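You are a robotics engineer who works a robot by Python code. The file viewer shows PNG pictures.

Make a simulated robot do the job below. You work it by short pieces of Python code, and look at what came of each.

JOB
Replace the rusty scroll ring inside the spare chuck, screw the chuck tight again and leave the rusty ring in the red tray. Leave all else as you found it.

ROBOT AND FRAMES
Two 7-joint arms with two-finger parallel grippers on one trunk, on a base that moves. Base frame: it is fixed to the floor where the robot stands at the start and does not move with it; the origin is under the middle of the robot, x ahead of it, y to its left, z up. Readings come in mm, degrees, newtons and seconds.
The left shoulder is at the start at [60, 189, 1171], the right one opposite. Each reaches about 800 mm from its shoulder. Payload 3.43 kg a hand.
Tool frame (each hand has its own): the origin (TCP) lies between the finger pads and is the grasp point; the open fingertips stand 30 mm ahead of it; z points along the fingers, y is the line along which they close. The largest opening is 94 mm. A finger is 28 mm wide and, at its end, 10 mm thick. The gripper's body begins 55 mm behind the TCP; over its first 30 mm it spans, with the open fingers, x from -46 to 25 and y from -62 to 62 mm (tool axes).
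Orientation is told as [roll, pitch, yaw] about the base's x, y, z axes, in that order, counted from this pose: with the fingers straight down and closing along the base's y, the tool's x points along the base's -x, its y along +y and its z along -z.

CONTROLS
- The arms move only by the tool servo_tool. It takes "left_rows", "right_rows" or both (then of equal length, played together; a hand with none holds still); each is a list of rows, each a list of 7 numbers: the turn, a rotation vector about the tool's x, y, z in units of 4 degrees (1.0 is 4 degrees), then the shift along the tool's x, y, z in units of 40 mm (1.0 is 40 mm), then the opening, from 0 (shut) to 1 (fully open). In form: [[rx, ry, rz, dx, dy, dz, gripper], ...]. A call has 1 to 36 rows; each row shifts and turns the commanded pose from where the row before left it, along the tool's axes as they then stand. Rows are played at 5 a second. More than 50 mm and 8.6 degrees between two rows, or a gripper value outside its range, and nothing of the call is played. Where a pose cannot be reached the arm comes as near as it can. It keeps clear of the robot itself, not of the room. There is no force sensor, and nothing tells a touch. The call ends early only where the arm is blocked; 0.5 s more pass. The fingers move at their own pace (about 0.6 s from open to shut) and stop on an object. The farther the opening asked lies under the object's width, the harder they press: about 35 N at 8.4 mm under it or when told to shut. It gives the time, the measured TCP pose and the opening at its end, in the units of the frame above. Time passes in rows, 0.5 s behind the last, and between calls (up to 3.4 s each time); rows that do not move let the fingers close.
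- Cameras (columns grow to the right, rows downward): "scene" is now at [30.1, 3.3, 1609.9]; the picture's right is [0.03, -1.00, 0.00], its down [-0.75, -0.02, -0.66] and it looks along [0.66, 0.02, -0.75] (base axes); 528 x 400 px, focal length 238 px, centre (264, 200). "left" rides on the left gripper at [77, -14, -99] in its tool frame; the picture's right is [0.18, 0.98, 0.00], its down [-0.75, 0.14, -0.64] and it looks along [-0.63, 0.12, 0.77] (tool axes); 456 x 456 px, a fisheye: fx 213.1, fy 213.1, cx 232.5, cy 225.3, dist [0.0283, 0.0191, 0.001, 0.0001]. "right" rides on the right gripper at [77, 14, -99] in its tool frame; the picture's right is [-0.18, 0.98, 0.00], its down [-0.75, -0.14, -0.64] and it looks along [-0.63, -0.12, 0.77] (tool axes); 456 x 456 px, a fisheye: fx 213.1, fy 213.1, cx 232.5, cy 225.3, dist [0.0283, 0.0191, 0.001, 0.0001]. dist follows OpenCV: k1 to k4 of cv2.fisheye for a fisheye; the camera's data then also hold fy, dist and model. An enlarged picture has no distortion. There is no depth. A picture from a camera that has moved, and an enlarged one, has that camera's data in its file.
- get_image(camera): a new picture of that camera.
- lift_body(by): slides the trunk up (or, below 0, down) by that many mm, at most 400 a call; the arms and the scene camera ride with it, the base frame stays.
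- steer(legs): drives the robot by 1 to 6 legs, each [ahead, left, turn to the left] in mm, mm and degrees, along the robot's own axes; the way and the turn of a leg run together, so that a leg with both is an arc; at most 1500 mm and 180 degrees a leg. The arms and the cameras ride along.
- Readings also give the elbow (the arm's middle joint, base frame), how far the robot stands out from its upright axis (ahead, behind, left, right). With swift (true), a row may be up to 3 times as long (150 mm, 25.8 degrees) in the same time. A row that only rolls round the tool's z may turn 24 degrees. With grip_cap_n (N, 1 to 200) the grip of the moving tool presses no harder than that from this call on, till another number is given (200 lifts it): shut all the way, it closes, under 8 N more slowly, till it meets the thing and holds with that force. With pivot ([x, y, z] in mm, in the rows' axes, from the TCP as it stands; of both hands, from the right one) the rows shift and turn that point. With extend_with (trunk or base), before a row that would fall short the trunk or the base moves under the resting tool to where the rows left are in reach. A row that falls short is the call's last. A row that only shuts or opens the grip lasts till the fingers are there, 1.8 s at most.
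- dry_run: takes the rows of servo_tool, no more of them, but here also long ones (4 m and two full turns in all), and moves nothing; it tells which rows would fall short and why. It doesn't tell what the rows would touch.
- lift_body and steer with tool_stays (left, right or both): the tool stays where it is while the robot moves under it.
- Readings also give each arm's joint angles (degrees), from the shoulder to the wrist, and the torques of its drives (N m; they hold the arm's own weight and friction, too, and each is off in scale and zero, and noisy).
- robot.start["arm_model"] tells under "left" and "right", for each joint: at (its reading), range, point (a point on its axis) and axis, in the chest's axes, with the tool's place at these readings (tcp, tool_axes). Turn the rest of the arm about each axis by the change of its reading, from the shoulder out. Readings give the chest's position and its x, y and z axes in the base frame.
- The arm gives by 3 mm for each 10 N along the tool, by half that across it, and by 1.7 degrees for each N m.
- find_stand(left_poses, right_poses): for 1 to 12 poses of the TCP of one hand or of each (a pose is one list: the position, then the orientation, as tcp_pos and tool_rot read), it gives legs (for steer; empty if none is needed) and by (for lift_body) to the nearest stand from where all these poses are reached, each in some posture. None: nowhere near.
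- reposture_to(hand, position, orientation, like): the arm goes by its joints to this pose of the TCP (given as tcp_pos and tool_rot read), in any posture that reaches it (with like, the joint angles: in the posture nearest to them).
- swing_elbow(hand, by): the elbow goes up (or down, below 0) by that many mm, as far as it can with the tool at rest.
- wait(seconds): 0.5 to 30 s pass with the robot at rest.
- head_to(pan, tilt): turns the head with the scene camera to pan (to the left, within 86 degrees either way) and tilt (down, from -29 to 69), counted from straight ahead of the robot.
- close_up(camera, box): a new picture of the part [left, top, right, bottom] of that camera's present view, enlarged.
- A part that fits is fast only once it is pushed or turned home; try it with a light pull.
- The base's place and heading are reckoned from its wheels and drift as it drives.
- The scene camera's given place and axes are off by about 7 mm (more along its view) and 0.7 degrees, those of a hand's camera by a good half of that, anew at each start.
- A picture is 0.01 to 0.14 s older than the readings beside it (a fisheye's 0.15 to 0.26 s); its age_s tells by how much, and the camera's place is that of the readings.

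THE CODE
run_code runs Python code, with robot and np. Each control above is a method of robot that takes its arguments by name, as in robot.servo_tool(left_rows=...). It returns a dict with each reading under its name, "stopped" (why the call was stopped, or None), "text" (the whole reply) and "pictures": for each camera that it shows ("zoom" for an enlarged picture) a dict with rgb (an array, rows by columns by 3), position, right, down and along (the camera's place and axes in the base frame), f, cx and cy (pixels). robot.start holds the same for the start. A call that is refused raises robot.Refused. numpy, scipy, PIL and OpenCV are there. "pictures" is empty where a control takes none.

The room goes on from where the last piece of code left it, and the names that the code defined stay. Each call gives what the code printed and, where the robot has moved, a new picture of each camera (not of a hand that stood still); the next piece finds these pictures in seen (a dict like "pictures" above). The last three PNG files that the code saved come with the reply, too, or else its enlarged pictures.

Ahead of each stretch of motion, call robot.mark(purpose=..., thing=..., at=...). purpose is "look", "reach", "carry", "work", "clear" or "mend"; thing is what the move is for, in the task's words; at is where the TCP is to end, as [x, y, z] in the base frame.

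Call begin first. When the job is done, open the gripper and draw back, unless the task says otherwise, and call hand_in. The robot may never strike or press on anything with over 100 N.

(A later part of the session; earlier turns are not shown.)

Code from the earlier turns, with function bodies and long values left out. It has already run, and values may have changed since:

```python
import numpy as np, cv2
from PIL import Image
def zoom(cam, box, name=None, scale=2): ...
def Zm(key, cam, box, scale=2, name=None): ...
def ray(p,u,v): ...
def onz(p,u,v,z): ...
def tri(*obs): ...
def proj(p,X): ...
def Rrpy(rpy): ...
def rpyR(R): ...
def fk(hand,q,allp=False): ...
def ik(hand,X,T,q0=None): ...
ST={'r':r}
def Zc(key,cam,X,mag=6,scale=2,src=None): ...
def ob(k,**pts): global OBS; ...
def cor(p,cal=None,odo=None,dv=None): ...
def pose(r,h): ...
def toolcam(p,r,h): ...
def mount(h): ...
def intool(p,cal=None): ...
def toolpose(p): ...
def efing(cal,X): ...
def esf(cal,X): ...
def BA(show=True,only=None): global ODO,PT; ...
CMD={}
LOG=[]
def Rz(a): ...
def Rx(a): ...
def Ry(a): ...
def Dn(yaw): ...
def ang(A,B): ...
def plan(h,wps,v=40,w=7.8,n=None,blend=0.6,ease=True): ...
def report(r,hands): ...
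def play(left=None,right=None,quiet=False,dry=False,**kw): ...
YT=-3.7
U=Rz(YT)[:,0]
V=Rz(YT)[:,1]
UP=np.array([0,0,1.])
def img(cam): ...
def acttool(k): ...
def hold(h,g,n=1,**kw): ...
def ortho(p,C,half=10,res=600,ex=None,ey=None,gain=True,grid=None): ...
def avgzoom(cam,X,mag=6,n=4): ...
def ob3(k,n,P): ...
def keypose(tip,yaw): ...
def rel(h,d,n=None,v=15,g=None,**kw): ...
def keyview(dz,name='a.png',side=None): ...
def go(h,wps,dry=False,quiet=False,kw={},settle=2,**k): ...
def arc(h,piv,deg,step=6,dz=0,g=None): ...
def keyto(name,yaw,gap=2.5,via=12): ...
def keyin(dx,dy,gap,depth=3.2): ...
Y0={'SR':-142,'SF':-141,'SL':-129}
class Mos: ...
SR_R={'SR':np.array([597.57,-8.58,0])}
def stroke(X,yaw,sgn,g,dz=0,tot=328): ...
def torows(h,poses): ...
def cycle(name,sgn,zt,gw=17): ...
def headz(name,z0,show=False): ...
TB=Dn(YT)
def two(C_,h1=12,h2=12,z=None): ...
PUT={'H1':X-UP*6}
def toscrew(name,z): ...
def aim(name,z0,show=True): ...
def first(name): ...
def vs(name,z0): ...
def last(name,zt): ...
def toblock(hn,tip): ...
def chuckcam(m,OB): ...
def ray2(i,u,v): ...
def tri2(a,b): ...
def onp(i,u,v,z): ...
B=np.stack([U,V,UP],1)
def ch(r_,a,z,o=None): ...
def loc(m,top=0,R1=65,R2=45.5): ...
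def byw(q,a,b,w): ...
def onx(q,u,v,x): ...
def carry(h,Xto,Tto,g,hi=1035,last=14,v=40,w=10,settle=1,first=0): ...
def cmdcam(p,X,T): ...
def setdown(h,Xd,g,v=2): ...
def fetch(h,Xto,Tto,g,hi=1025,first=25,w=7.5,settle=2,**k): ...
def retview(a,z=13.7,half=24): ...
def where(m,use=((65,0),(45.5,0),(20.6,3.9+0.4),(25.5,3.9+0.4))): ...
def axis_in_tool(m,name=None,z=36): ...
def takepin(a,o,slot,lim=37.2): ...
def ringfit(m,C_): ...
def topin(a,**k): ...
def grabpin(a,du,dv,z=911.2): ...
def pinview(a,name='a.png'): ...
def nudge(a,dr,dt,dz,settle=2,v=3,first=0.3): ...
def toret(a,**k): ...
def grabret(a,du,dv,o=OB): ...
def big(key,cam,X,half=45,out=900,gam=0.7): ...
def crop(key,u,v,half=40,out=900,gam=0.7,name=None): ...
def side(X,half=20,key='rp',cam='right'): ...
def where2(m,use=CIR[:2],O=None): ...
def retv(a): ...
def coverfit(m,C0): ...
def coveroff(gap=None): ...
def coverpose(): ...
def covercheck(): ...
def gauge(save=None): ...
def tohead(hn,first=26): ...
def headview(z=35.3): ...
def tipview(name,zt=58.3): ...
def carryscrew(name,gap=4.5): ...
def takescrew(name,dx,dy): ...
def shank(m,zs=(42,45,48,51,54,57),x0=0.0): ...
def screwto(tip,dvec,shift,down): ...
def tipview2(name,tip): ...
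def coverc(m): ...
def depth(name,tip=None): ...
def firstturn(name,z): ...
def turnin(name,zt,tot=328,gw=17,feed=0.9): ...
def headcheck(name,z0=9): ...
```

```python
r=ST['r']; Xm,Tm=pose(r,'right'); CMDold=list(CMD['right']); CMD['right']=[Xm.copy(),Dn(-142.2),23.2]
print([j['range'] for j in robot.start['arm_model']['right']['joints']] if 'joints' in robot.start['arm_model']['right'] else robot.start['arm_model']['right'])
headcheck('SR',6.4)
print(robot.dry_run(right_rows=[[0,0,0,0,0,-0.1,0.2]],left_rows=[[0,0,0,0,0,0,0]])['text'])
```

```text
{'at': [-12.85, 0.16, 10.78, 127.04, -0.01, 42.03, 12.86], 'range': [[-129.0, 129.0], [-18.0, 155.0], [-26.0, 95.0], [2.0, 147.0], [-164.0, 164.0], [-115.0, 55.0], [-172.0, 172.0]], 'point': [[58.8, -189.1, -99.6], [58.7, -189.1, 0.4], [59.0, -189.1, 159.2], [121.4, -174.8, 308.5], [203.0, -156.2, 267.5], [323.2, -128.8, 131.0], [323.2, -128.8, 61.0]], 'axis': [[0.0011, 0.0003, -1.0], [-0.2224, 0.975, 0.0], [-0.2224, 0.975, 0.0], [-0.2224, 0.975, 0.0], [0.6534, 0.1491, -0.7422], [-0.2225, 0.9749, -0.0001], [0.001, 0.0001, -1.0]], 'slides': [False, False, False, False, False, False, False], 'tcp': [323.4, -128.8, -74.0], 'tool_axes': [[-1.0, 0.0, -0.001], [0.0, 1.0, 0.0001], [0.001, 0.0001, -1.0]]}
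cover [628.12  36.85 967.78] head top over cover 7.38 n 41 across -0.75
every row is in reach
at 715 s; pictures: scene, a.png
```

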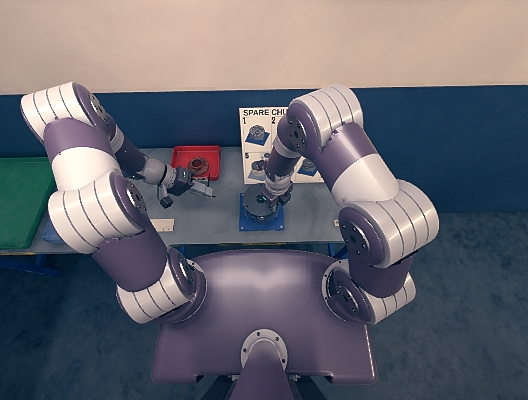

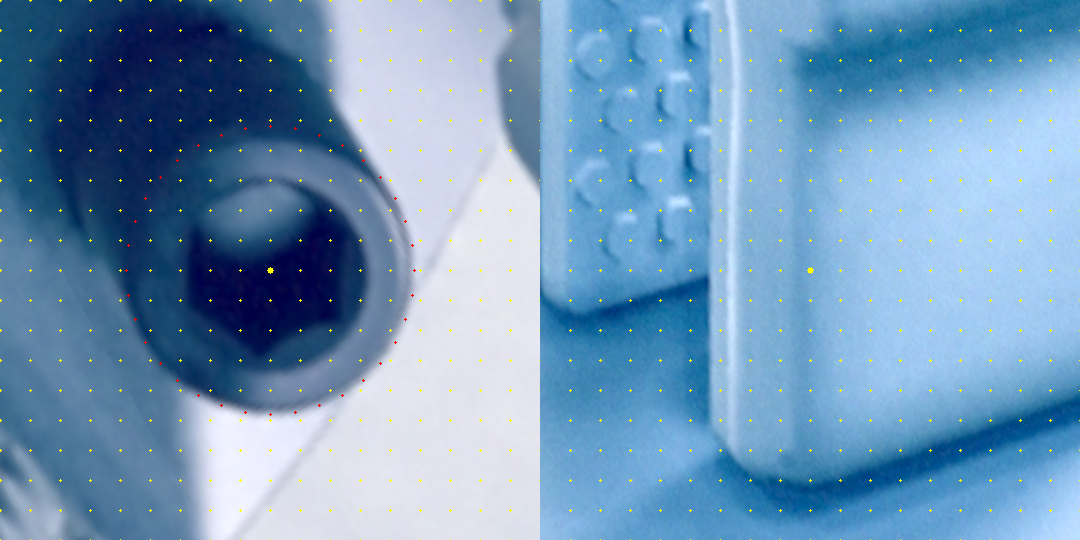

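```python
CMD['right']=[np.array([597.4,-8.0,1001.9]),Dn(-142),23.2]
Y0={'SR':-139,'SF':-138,'SL':-126}
robot.mark(purpose='work',thing='screw, turned in by hand',at=(SR_R['SR']+UP*1002).tolist())
X=CMD['right'][0]
r=play(right=[(X,Dn(-130),22),(X,Dn(-108),21),(X,Dn(-95),21),(X,Dn(-95),21)])
def sideview(name,half=14,out='b.png',c=None):
    a={'SR':-120,'SF':0,'SL':120}[name]; h=ch(56,a,0,np.array([629.8,36.0,967.5]) if c is None else c)
    p0=img('left'); u,v=proj(cor(p0),h+UP*4)[0]; p=dict(zoom('left',[u-20,v-20,u+20,v+20])); p['cam']='left'; q=cor(p); C2=h+UP*3; d=C2-q['position']; el=np.degrees(np.arctan2(-d[2],np.linalg.norm(d[:2]))); d[2]=0; d/=np.linalg.norm(d)
    im=ortho(q,C2,half,int(half*60),ex=UP,ey=np.cross(UP,d),grid=1); print('elevation',el)
    if out: Image.fromarray(im).save(out)
    return im
sideview('SR'); headcheck('SR',7)
```

```text
right t 715.8 pos [ 597.7   -9.6 1002.7] err [ 0.3 -1.6  0.8] rot err [0.01 0.1  0.  ] w 21.2 
   q [-27.4, 24.1, 41.1, 99.0, 0.1, 15.8, 117.2] tq [-0.08, -10.73, -7.47, -2.44, 0.04, 0.05, -0.03] chest z 1278.8
elevation 26.147461031241
cover [623.78  40.72 968.57] head top over cover 6.01 n 14 across -1.02
at 716 s; pictures: scene, right, b.png, a.png
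```

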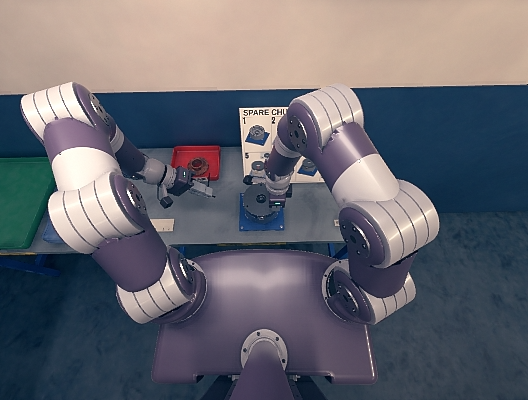

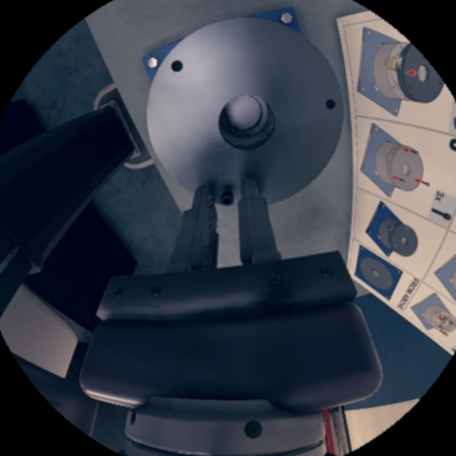

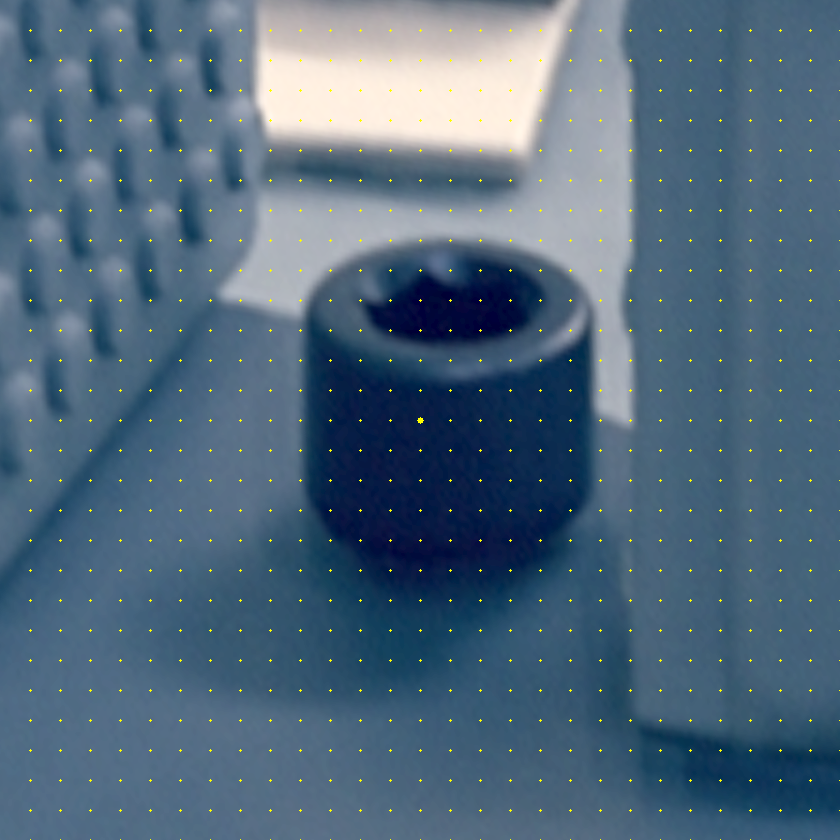

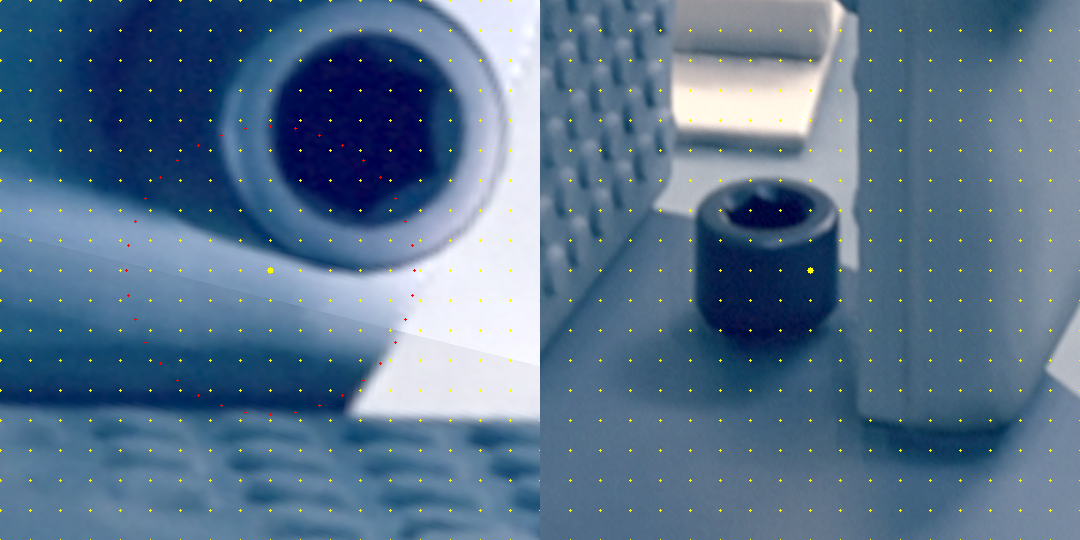

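```python
AN={'SR':-120,'SF':0,'SL':120}
def rimfit(m,O,w=3,angs=np.arange(0,360,3)):
    c,Rr,sd,nr=m.circle(O,64.9,w,angs=angs); cam=m.cam0(); c=cam+(c-cam)*64.9/Rr
    c,Rr,sd,nr=m.circle(c,64.9,1.0,angs=angs); return cam+(c-cam)*64.9/Rr,nr
def head3d(name,z0=8,OL=np.array([631.0,37.0,968.0])):
    m=Mos('right',mag=5); c,nr=rimfit(m,np.array([628.0,38.5,969.3])); ml=Mos('left',mag=6); cl,nl=rimfit(ml,OL,4)
    print('cover by right',c,nr,'by left',cl,nl)
    A=m.ortho(ch(56,AN[name],z0,c),8,640,grid=1,circles=(4.8,)); Bm=ml.ortho(ch(56,AN[name],z0,cl),8,640,grid=1,circles=(4.8,))
    Image.fromarray(np.hstack([A,Bm])).save('a.png'); HD.update(r=(m.cam0()-ch(56,AN[name],0,c)),l=(ml.cam0()-ch(56,AN[name],0,cl)),z0=z0); return m,ml,c,cl
def head3s(pr_,pl_):
    rays=[]
    for k,(u,v) in (('r',pr_),('l',(pl_[0]-640,pl_[1]))):
        P=UP*HD['z0']+U*(320-v)/40+V*(320-u)/40; d=P-HD[k]; rays.append((HD[k],d/np.linalg.norm(d)))
    A=sum(np.eye(3)-np.outer(d,d) for o,d in rays); b=sum((np.eye(3)-np.outer(d,d))@o for o,d in rays); P=np.linalg.solve(A,b)
    print('head top rel. hole (U,V,up)',B.T@P,'miss',[np.linalg.norm(np.cross(P-o,d)) for o,d in rays]); return P
HD={}
m,ml,c,cl=head3d('SR')
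Image.fromarray(ml.ortho(cl,72,1008,grid=5,circles=(64.9,56,18.1))).save('b.png')
```

```text
cover by right [623.79  40.71 968.56] 99 by left [632.43  36.4  968.64] 64
at 716 s; pictures: a.png, b.png
```

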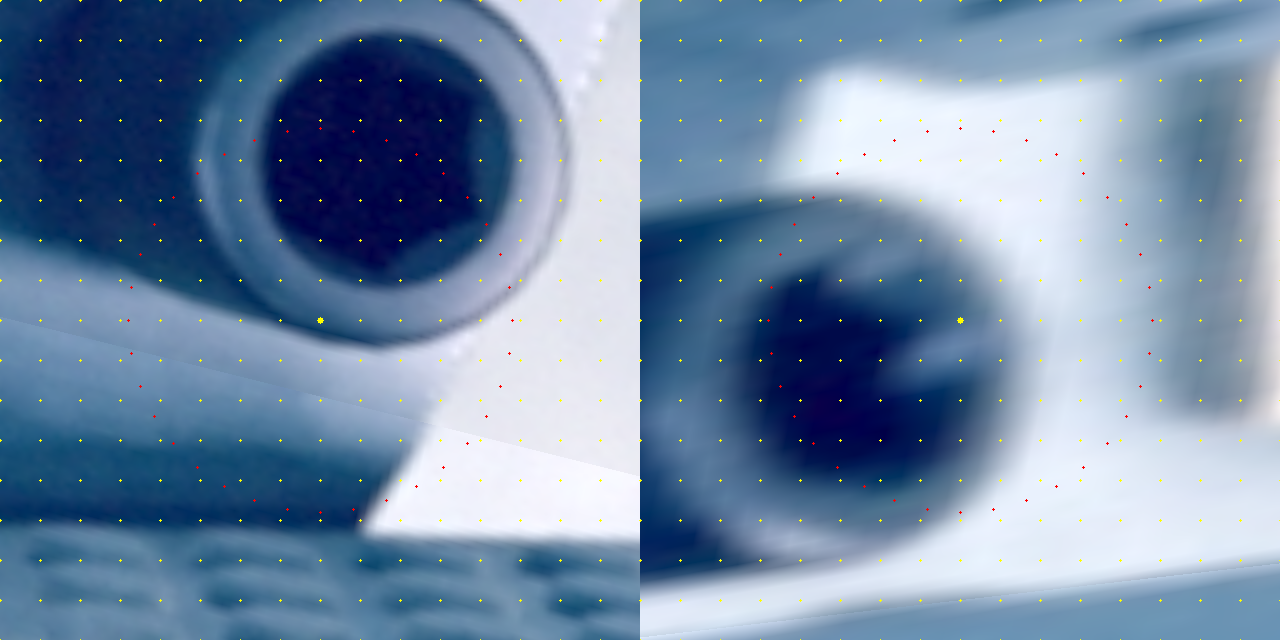

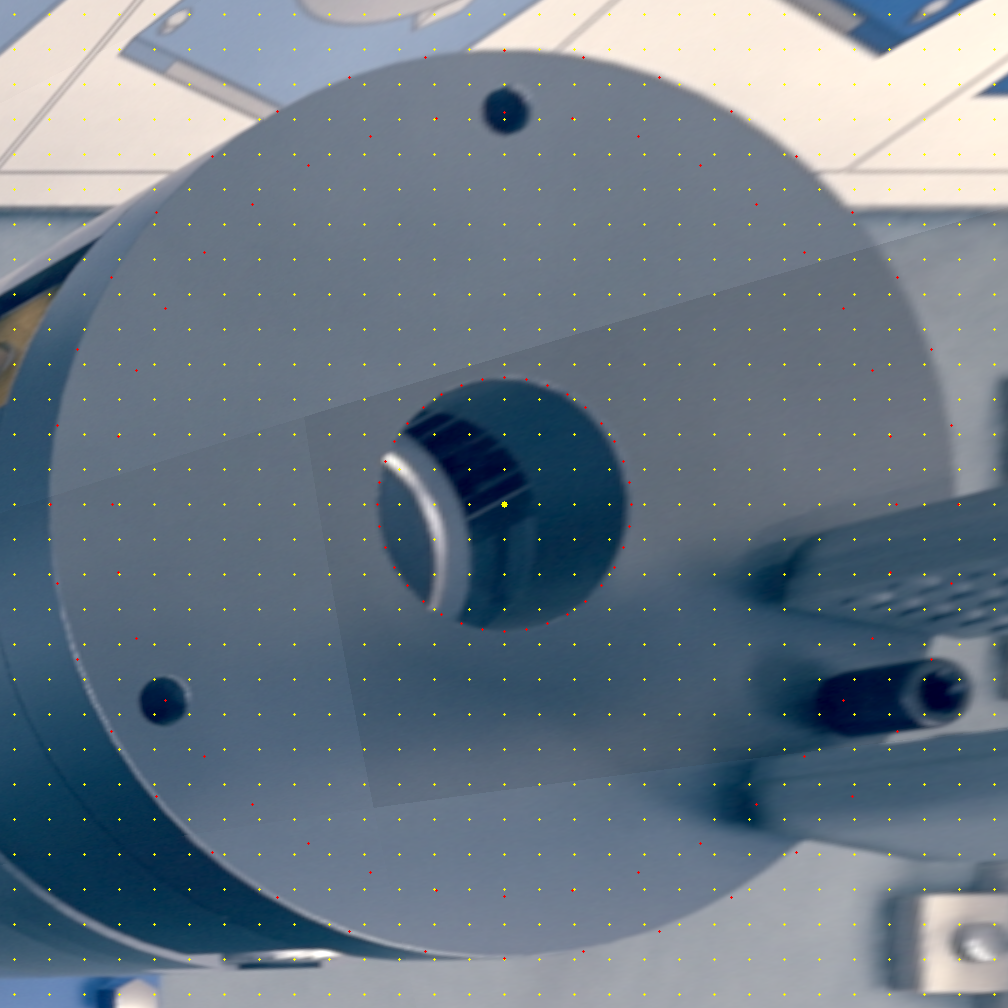

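```python
def notchview(cam,a,ob_,half=20):
    e=Rz(YT+a); C_=ch(63.8,a,0,ob_); p0=img(cam); u,v=proj(cor(p0) if cam!='scene' else p0,C_)[0]; w=14 if cam=='scene' else 28
    p=dict(zoom(cam,[u-w*1.32,v-w,u+w*1.32,v+w] if cam=='scene' else [u-w,v-w,u+w,v+w])); p['cam']=cam
    q=cor(p) if cam!='scene' else p
    return ortho(q,C_,half,800,ex=UP,ey=-e[:,1],grid=1)
a1=notchview('left',60,np.array([631.0,36.5,946.0])); a2=notchview('scene',180,np.array([630,37,947.0]),half=26)
Image.fromarray(np.hstack([a1,a2])).save('a.png')
```

```text
at 716 s; pictures: a.png
```

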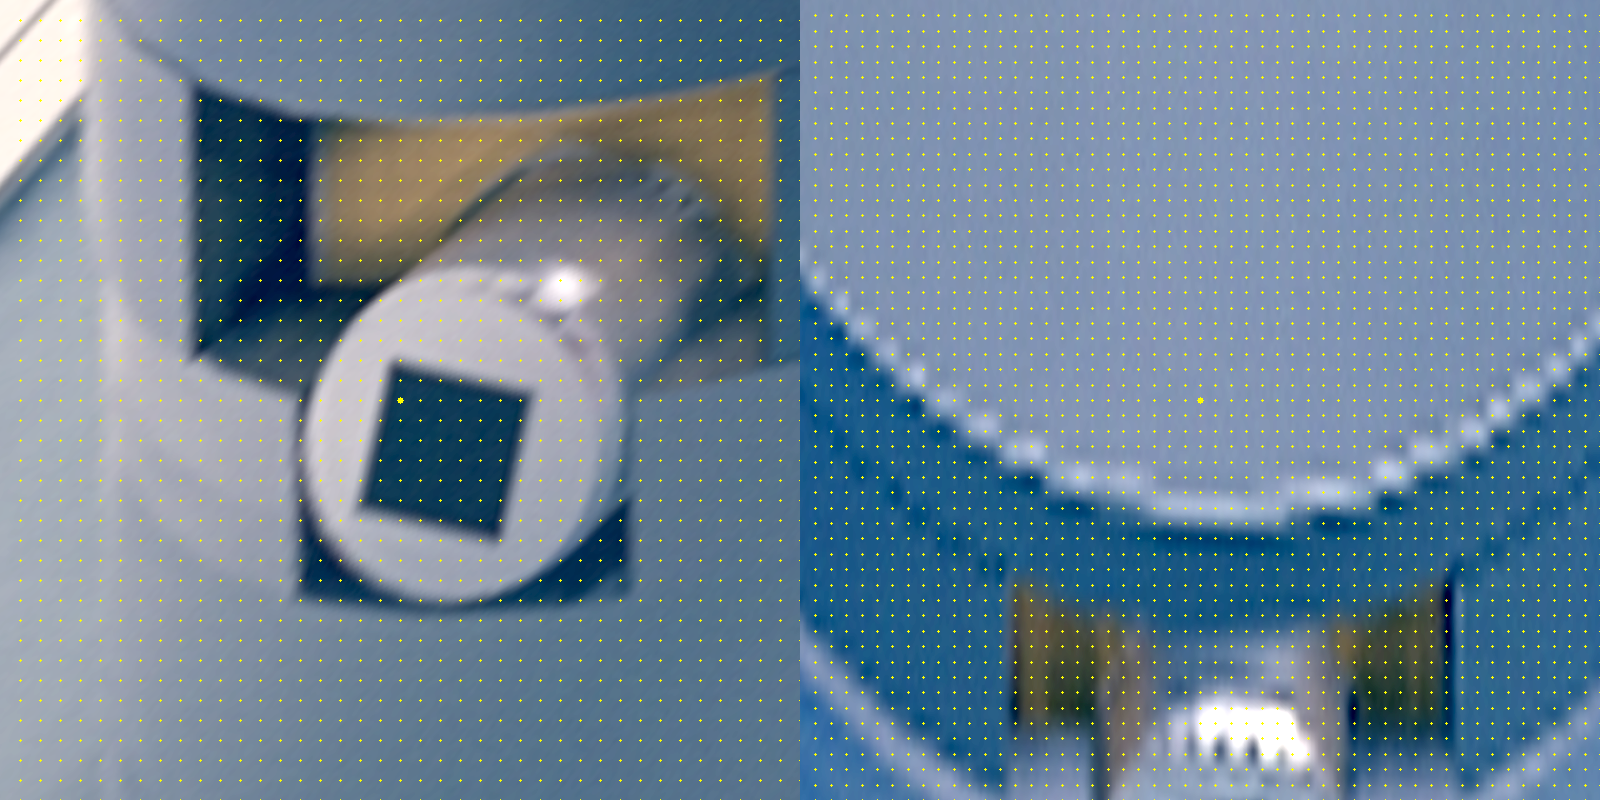

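```python
robot.mark(purpose='reach',thing='second screw, in the block',at=PUT['H2'].tolist())
X,T,g=CMD['right']
p=plan('right',[(X+UP*12,Dn(-85),21,8),(X+UP*24+[-2,-8,0],Dn(-22),20)],w=14,blend=0.3); r=play(right=p+[p[-1]]*3,swift=True)
def coverstate():
    m=Mos('right',mag=5); c,nr=rimfit(m,np.array([628.0,38.5,969.3])); print('cover',c,nr); H={}
    for a in (120,0):
        try:
            h,Rh,sd,n=m.circle(ch(56,a,0,c),3.5,1.5,angs=np.arange(0,360,6),sign=1); dd=B.T@(h-c); H[a]=h; print(a,dd,'R %.2f'%Rh,n,'yaw %.2f'%(np.degrees(np.arctan2(dd[1],dd[0]))-a))
        except Exception as e: print(a,'no fit')
    Image.fromarray(np.vstack([m.ortho(c-UP*22-U*62,20,1000,grid=1)[330:750], m.ortho(c*[1,1,0]+UP*(c[2]-97.7)-U*70,84,1000,grid=5)[400:600]])).save('a.png'); return m,c
m,c=coverstate(); sideview('SR')
```

```text
right t 718.0 pos [ 594.9  -16.9 1024.5] err [-0.5 -0.9 -1.4] rot err [-0.08 -0.19 -0.4 ] w 20.0 
   q [-26.4, 19.5, 40.4, 102.2, -0.4, 17.7, 44.0] tq [0.01, -10.41, -7.59, -2.34, -0.04, 0.06, 0.0] chest z 1278.8
cover [629.66  38.32 968.91] 96
120 [-28.43  48.29   0.  ] R 3.49 60 yaw 0.48
0 [56.14  0.58  0.  ] R 3.44 60 yaw 0.59
elevation 26.139493299682055
at 718 s; pictures: scene, right, a.png, b.png
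```

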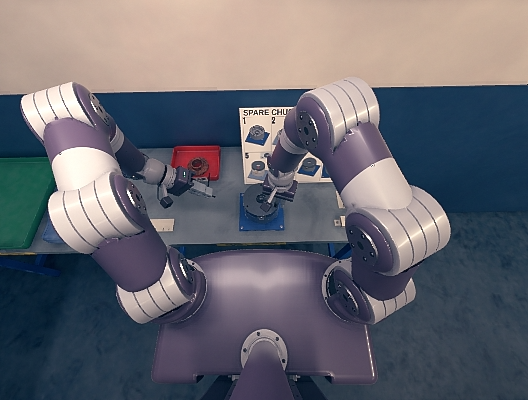

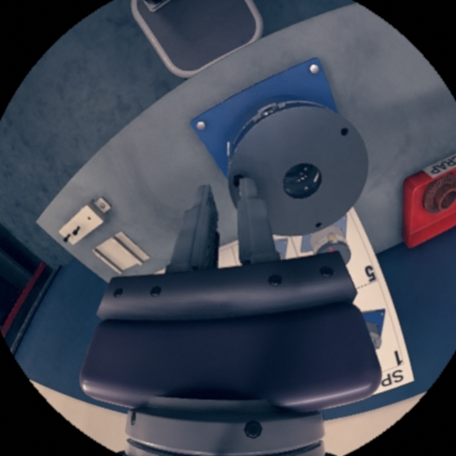

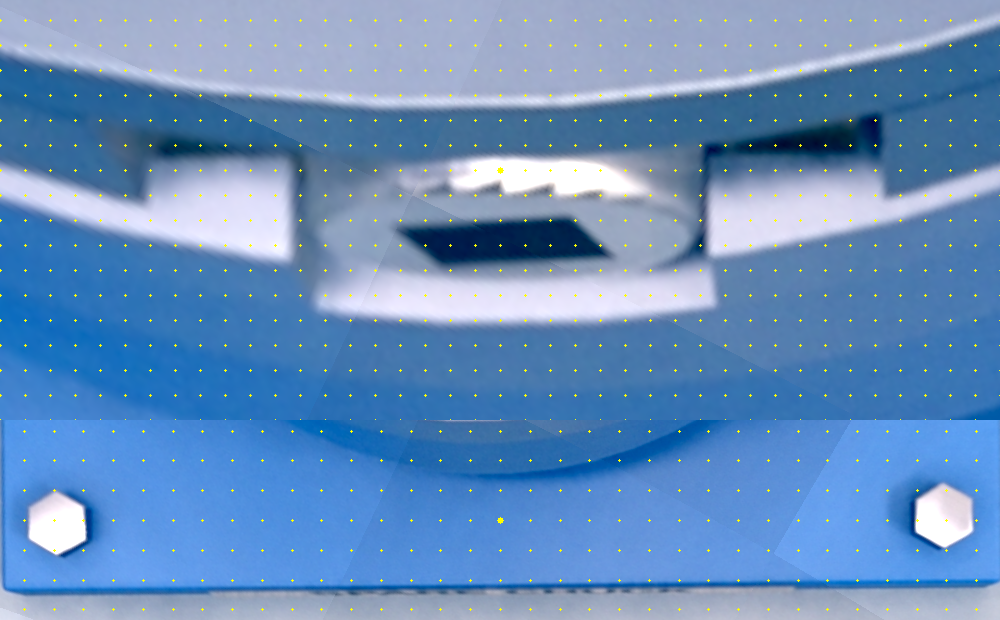

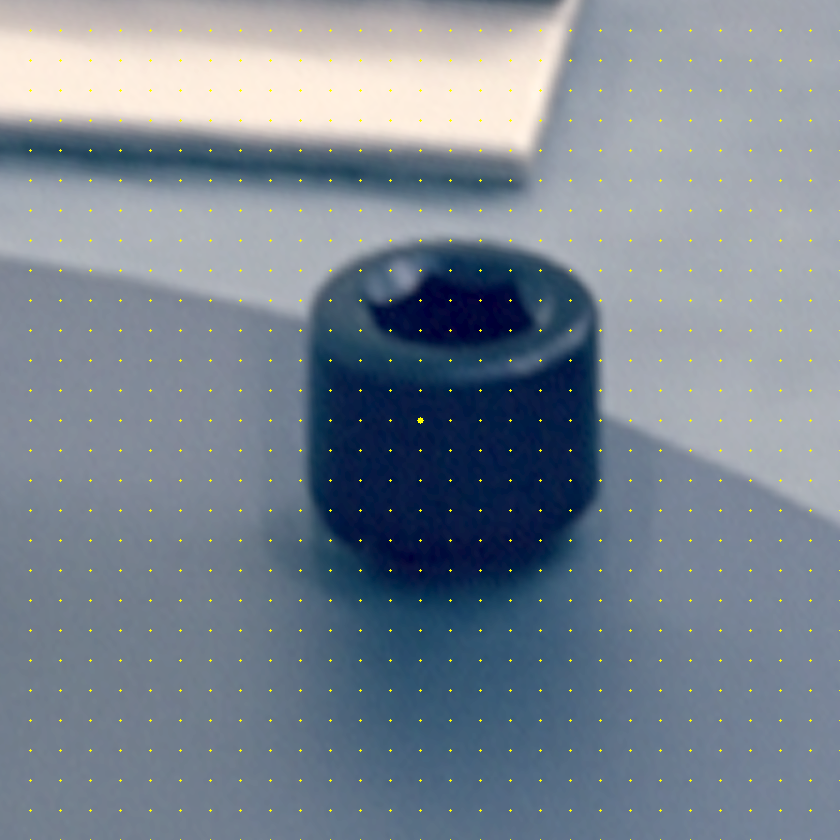

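```python
def tohead(hn,first=26):
    Xg=PUT[hn]; X,T,g0=CMD['right']; y0=rpyR(T)[2]; y0=(y0+170)%360-170
    robot.mark(purpose='reach',thing='screw, in the block',at=Xg.tolist())
    w=[(X+UP*first,T,g0,10),(X+UP*(first+12)+[-5,-25,0],Dn(y0+(YT-y0)*0.12),20)] if first else []
    p=plan('right',w+[(np.array([582,-150,1022.]),Dn(y0+(YT-y0)*0.62),20),(Xg+[0,8,50],Dn(YT+(y0-YT)*0.06),20),(Xg+UP*20,TB,20,25),(Xg+UP*10,TB,20,8)],w=15,v=38,blend=0.45); p+=[p[-1]]*2
    assert play(right=p,dry=True)
    r=play(right=p,swift=True); return headview()
m=tohead('H2',first=0)
```

```text
dry 14 every row is in reach
right t 721.7 pos [ 551.5 -317.1  930.6] err [-1.66 -0.73 -1.4 ] rot err [ 0.2  -0.01 -0.4 ] w 20.0 
   q [29.8, 34.1, 46.3, 93.0, 1.3, 6.5, -32.1] tq [-0.45, -12.33, -6.39, -1.09, -0.03, -0.05, 0.01] chest z 1277.3
at 722 s; pictures: scene, right, a.png
```

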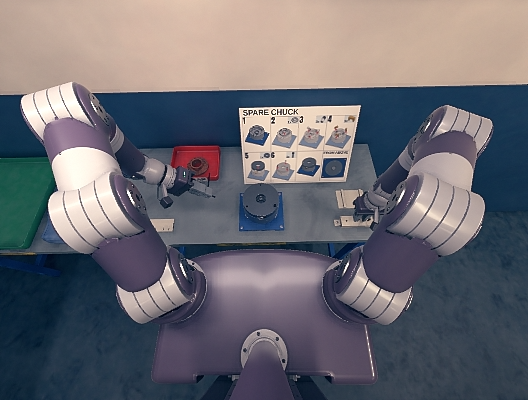

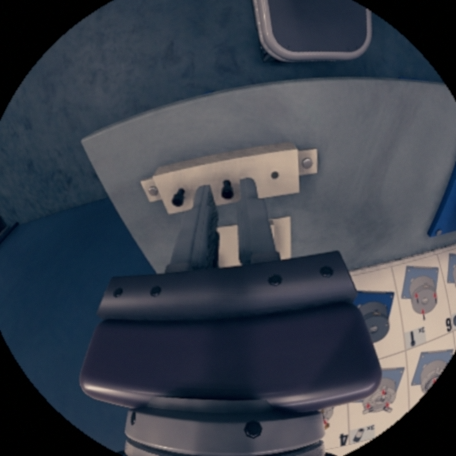

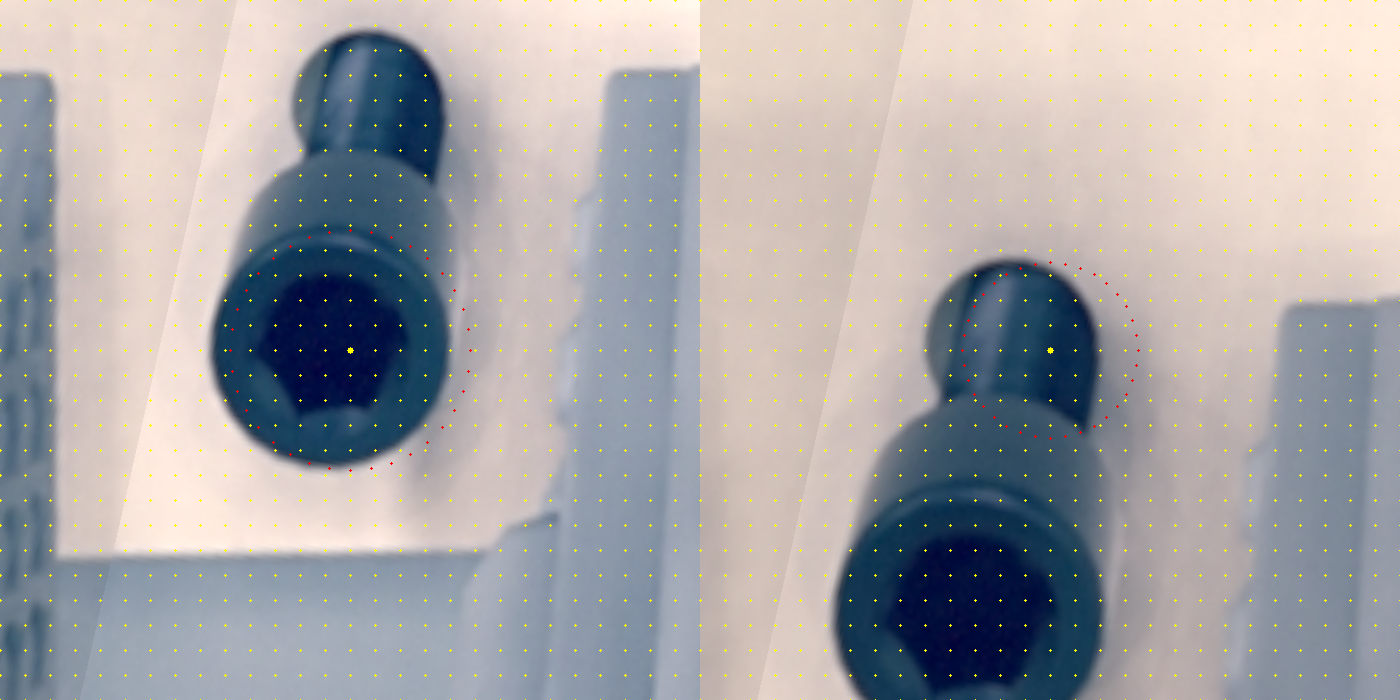

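```python
m,ht=takescrew('SF',0.1,-1.2); s_=shank(m)
```

```text
right t 723.1 pos [ 551.9 -318.4  920.7] err [-1.09 -0.84 -1.3 ] rot err [ 0.21  0.19 -0.4 ] w 9.1 
   q [30.0, 36.3, 46.4, 91.4, 0.6, 6.1, -31.6] tq [0.23, -12.03, -6.77, -1.16, -0.02, 0.0, 0.02] chest z 1277.3
dry 23 every row is in reach
right t 728.5 pos [ 684.8   32.9 1030.4] err [ 0.6 -2.6 -1.4] rot err [-0.05  0.3  -0.6 ] w 9.1 
   q [-28.2, 35.1, 30.0, 81.4, 0.0, 33.7, -166.3] tq [0.16, -14.19, -8.62, -3.39, -0.05, 0.06, 0.01] chest z 1277.2
cover centre [627.27  37.88 968.79] 63 hole in tool [-1.24  1.03 63.01]
side view right is [-0.92 -0.4   0.  ] in tool [-0.97  0.24  0.  ]
42 -2.80 1.88 centre -0.46 width 4.68
45 -2.72 1.88 centre -0.42 width 4.60
48 -2.64 2.40 centre -0.12 width 5.04
51 -2.56 2.40 centre -0.08 width 4.96
54 -2.48 2.40 centre -0.04 width 4.88
57 -2.36 4.00 centre 0.82 width 6.36
at 729 s; pictures: scene, right, a.png, b.png
```

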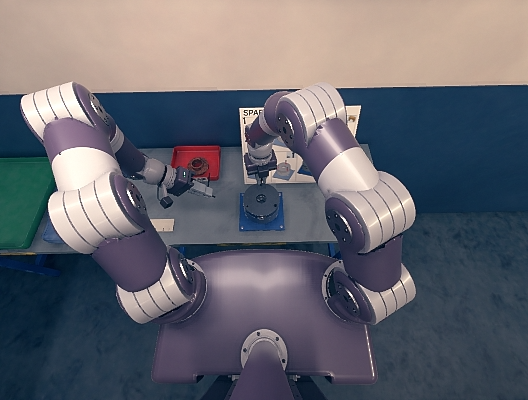

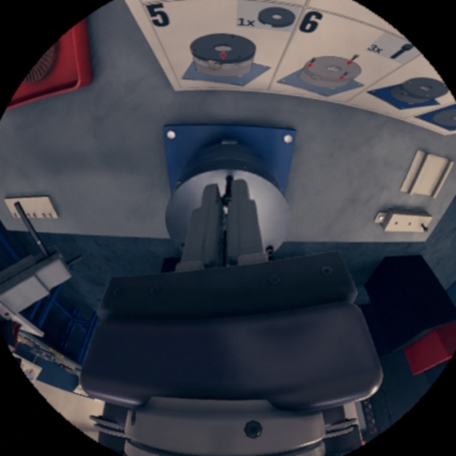

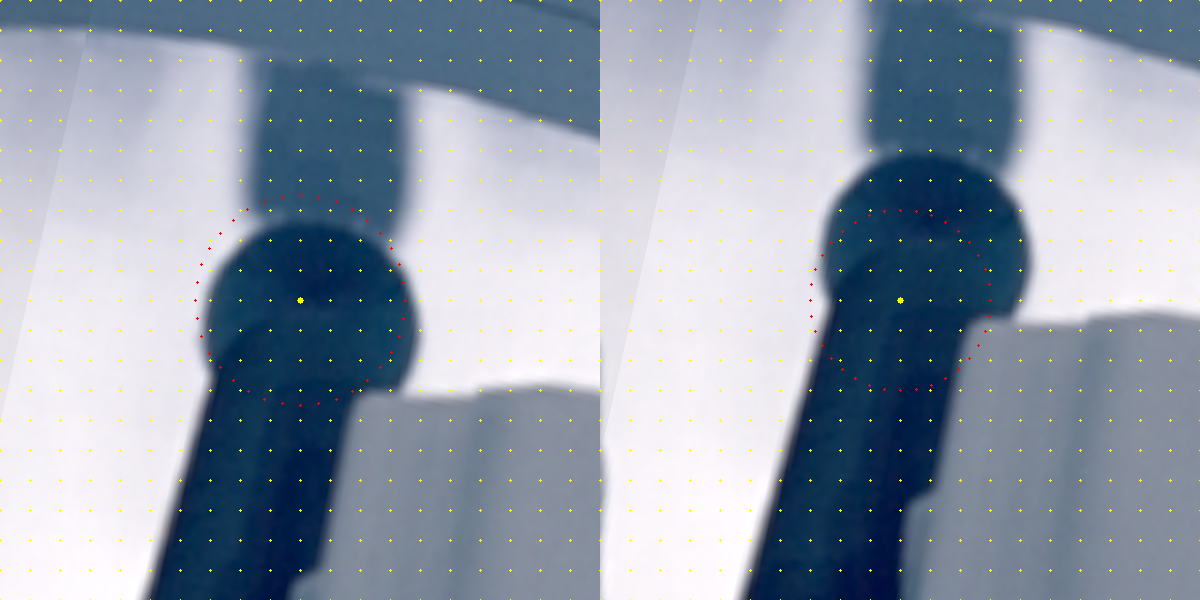

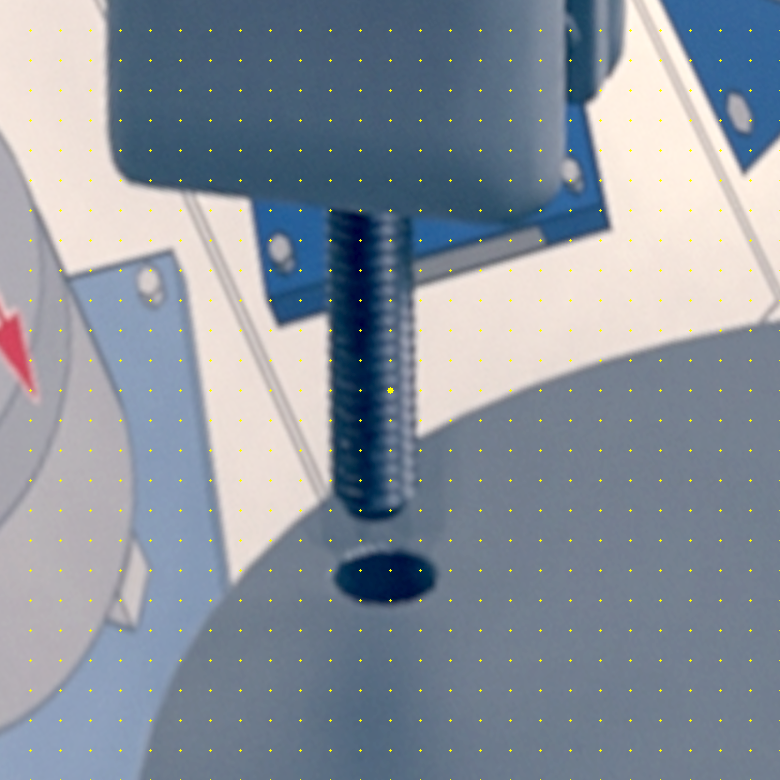

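```python
TIP=[-0.05,0.6,58.3]; DV_=[-0.01,0.028,1]
screwto(TIP,DV_,[-0.8,-0.2],3.4); m=tipview2('SF',TIP)
```

```text
right t 729.6 pos [ 683.8   31.7 1027.5] err [ 0.71 -2.15 -0.89] rot err [ 0.   -0.03 -0.19] w 9.1 
   q [-27.5, 34.4, 31.0, 82.4, 2.9, 31.3, -169.9] tq [0.21, -13.92, -8.39, -3.42, 0.0, -0.04, -0.02] chest z 1277.2
cover centre [627.79  38.7  969.01] 76 hole - tip (x,y of tool, gap) 0.2570493531076428 -0.08181330479382892 1.089718790949064
side view right in tool [-0.97  0.24 -0.02]
at 730 s; pictures: scene, right, a.png
```

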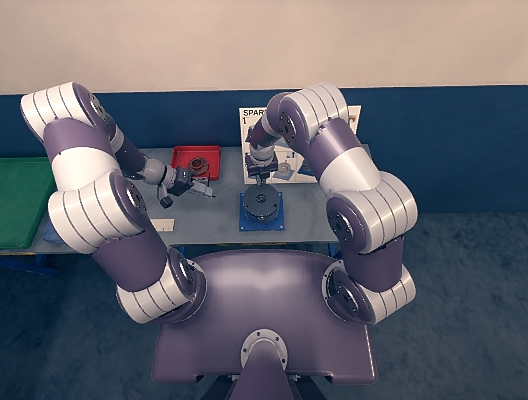

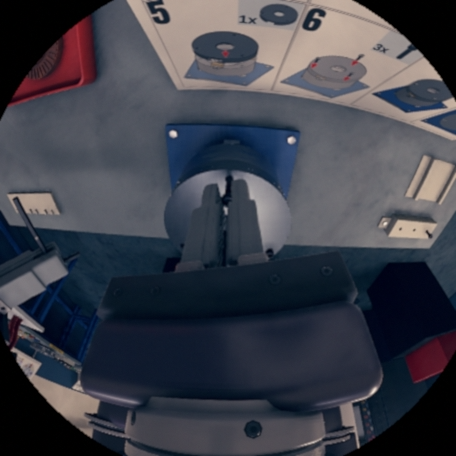

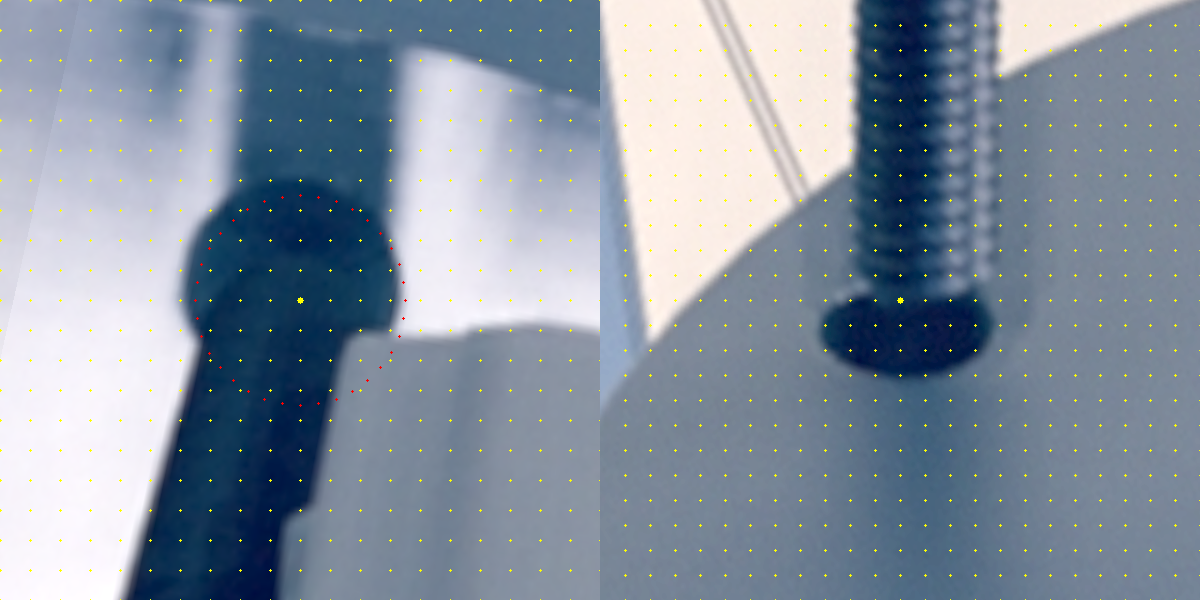

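```python
X,T,g=CMD['right']; Xa=X+U*0.45-V*0.0
p=plan('right',[(Xa-UP*0.8,T,0,1),(Xa-UP*4,T,0,2),(Xa-UP*17,T,0,5),(Xa-UP*19.5-U*1.2+V*0.4,T,0,2),(Xa-UP*19.5-U*2.3+V*0.8,T,0,0.6)],blend=0,ease=False)
r=play(right=p+[p[-1]]*2); m,c=depth('SF')
a1=notchview('left',60,np.array([631.0,36.5,946.0])); Image.fromarray(np.hstack([a1,m.ortho(c-UP*22+U*60,20,800,grid=1)])).save('a.png')
```

```text
right t 732.0 pos [ 683.1   32.  1007.2] err [ 1.81 -2.77 -1.69] rot err [ 0.02 -0.13 -0.19] w 9.1 
   q [-27.7, 36.7, 31.9, 81.4, 2.9, 28.8, -169.9] tq [-1.11, -13.99, -7.58, -2.04, 0.05, 0.4, -0.01] chest z 1277.2
cover centre [626.67  39.01 969.9 ] tip below cover top 19.30 hole - tip [ 0.91 -0.48]
at 732 s; pictures: scene, right, b.png, a.png
```

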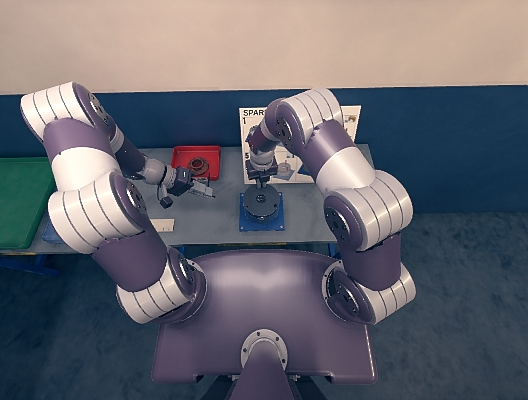

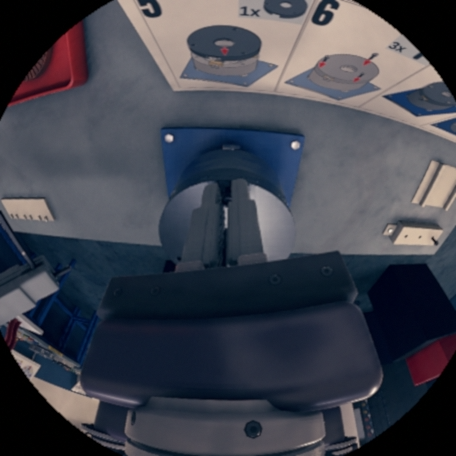

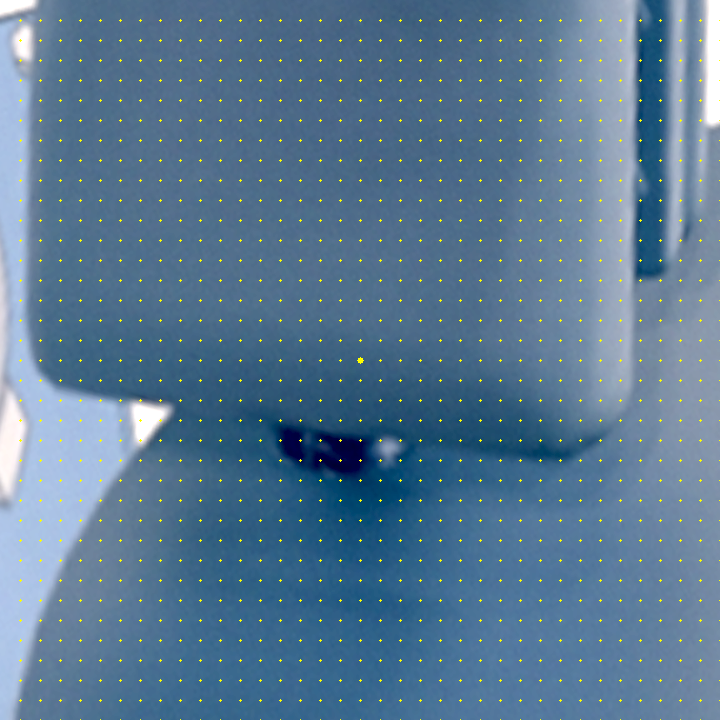

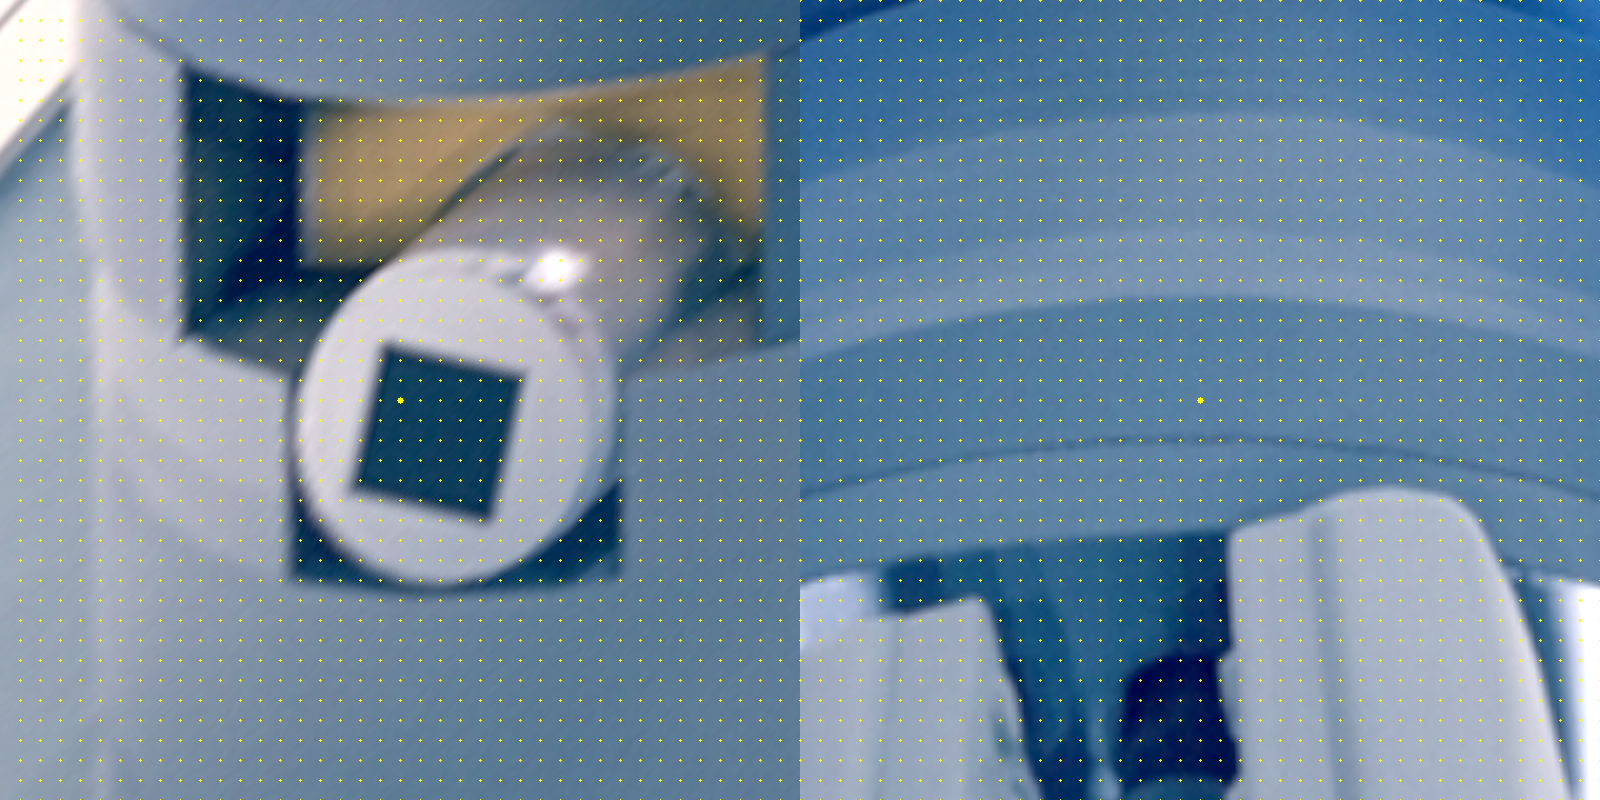

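```python
robot.mark(purpose='mend',thing='cover, drawn back onto centre',at=(CMD['right'][0]-U*1.2).tolist())
X,T,g=CMD['right']
r=go('right',[(X-U*1.2+V*0.1,T,0,0.6)],blend=0,ease=False); m,c=depth('SF')
a1=notchview('left',60,np.array([631.0,36.5,946.0])); Image.fromarray(np.hstack([a1,m.ortho(c-UP*22+U*60,20,800,grid=1)])).save('a.png')
```

```text
right t 733.1 pos [ 682.1   34.2 1007.2] err [ 2.   -0.74 -1.69] rot err [ 0.12 -0.11 -0.19] w 9.1 
   q [-27.8, 36.4, 32.1, 81.8, 2.8, 28.5, -169.6] tq [-0.97, -13.08, -7.24, -1.52, 0.13, 0.81, 0.02] chest z 1278.9
cover centre [625.93  39.07 969.73] tip below cover top 19.13 hole - tip [ 1.36 -0.6 ]
at 733 s; pictures: scene, b.png, a.png
```

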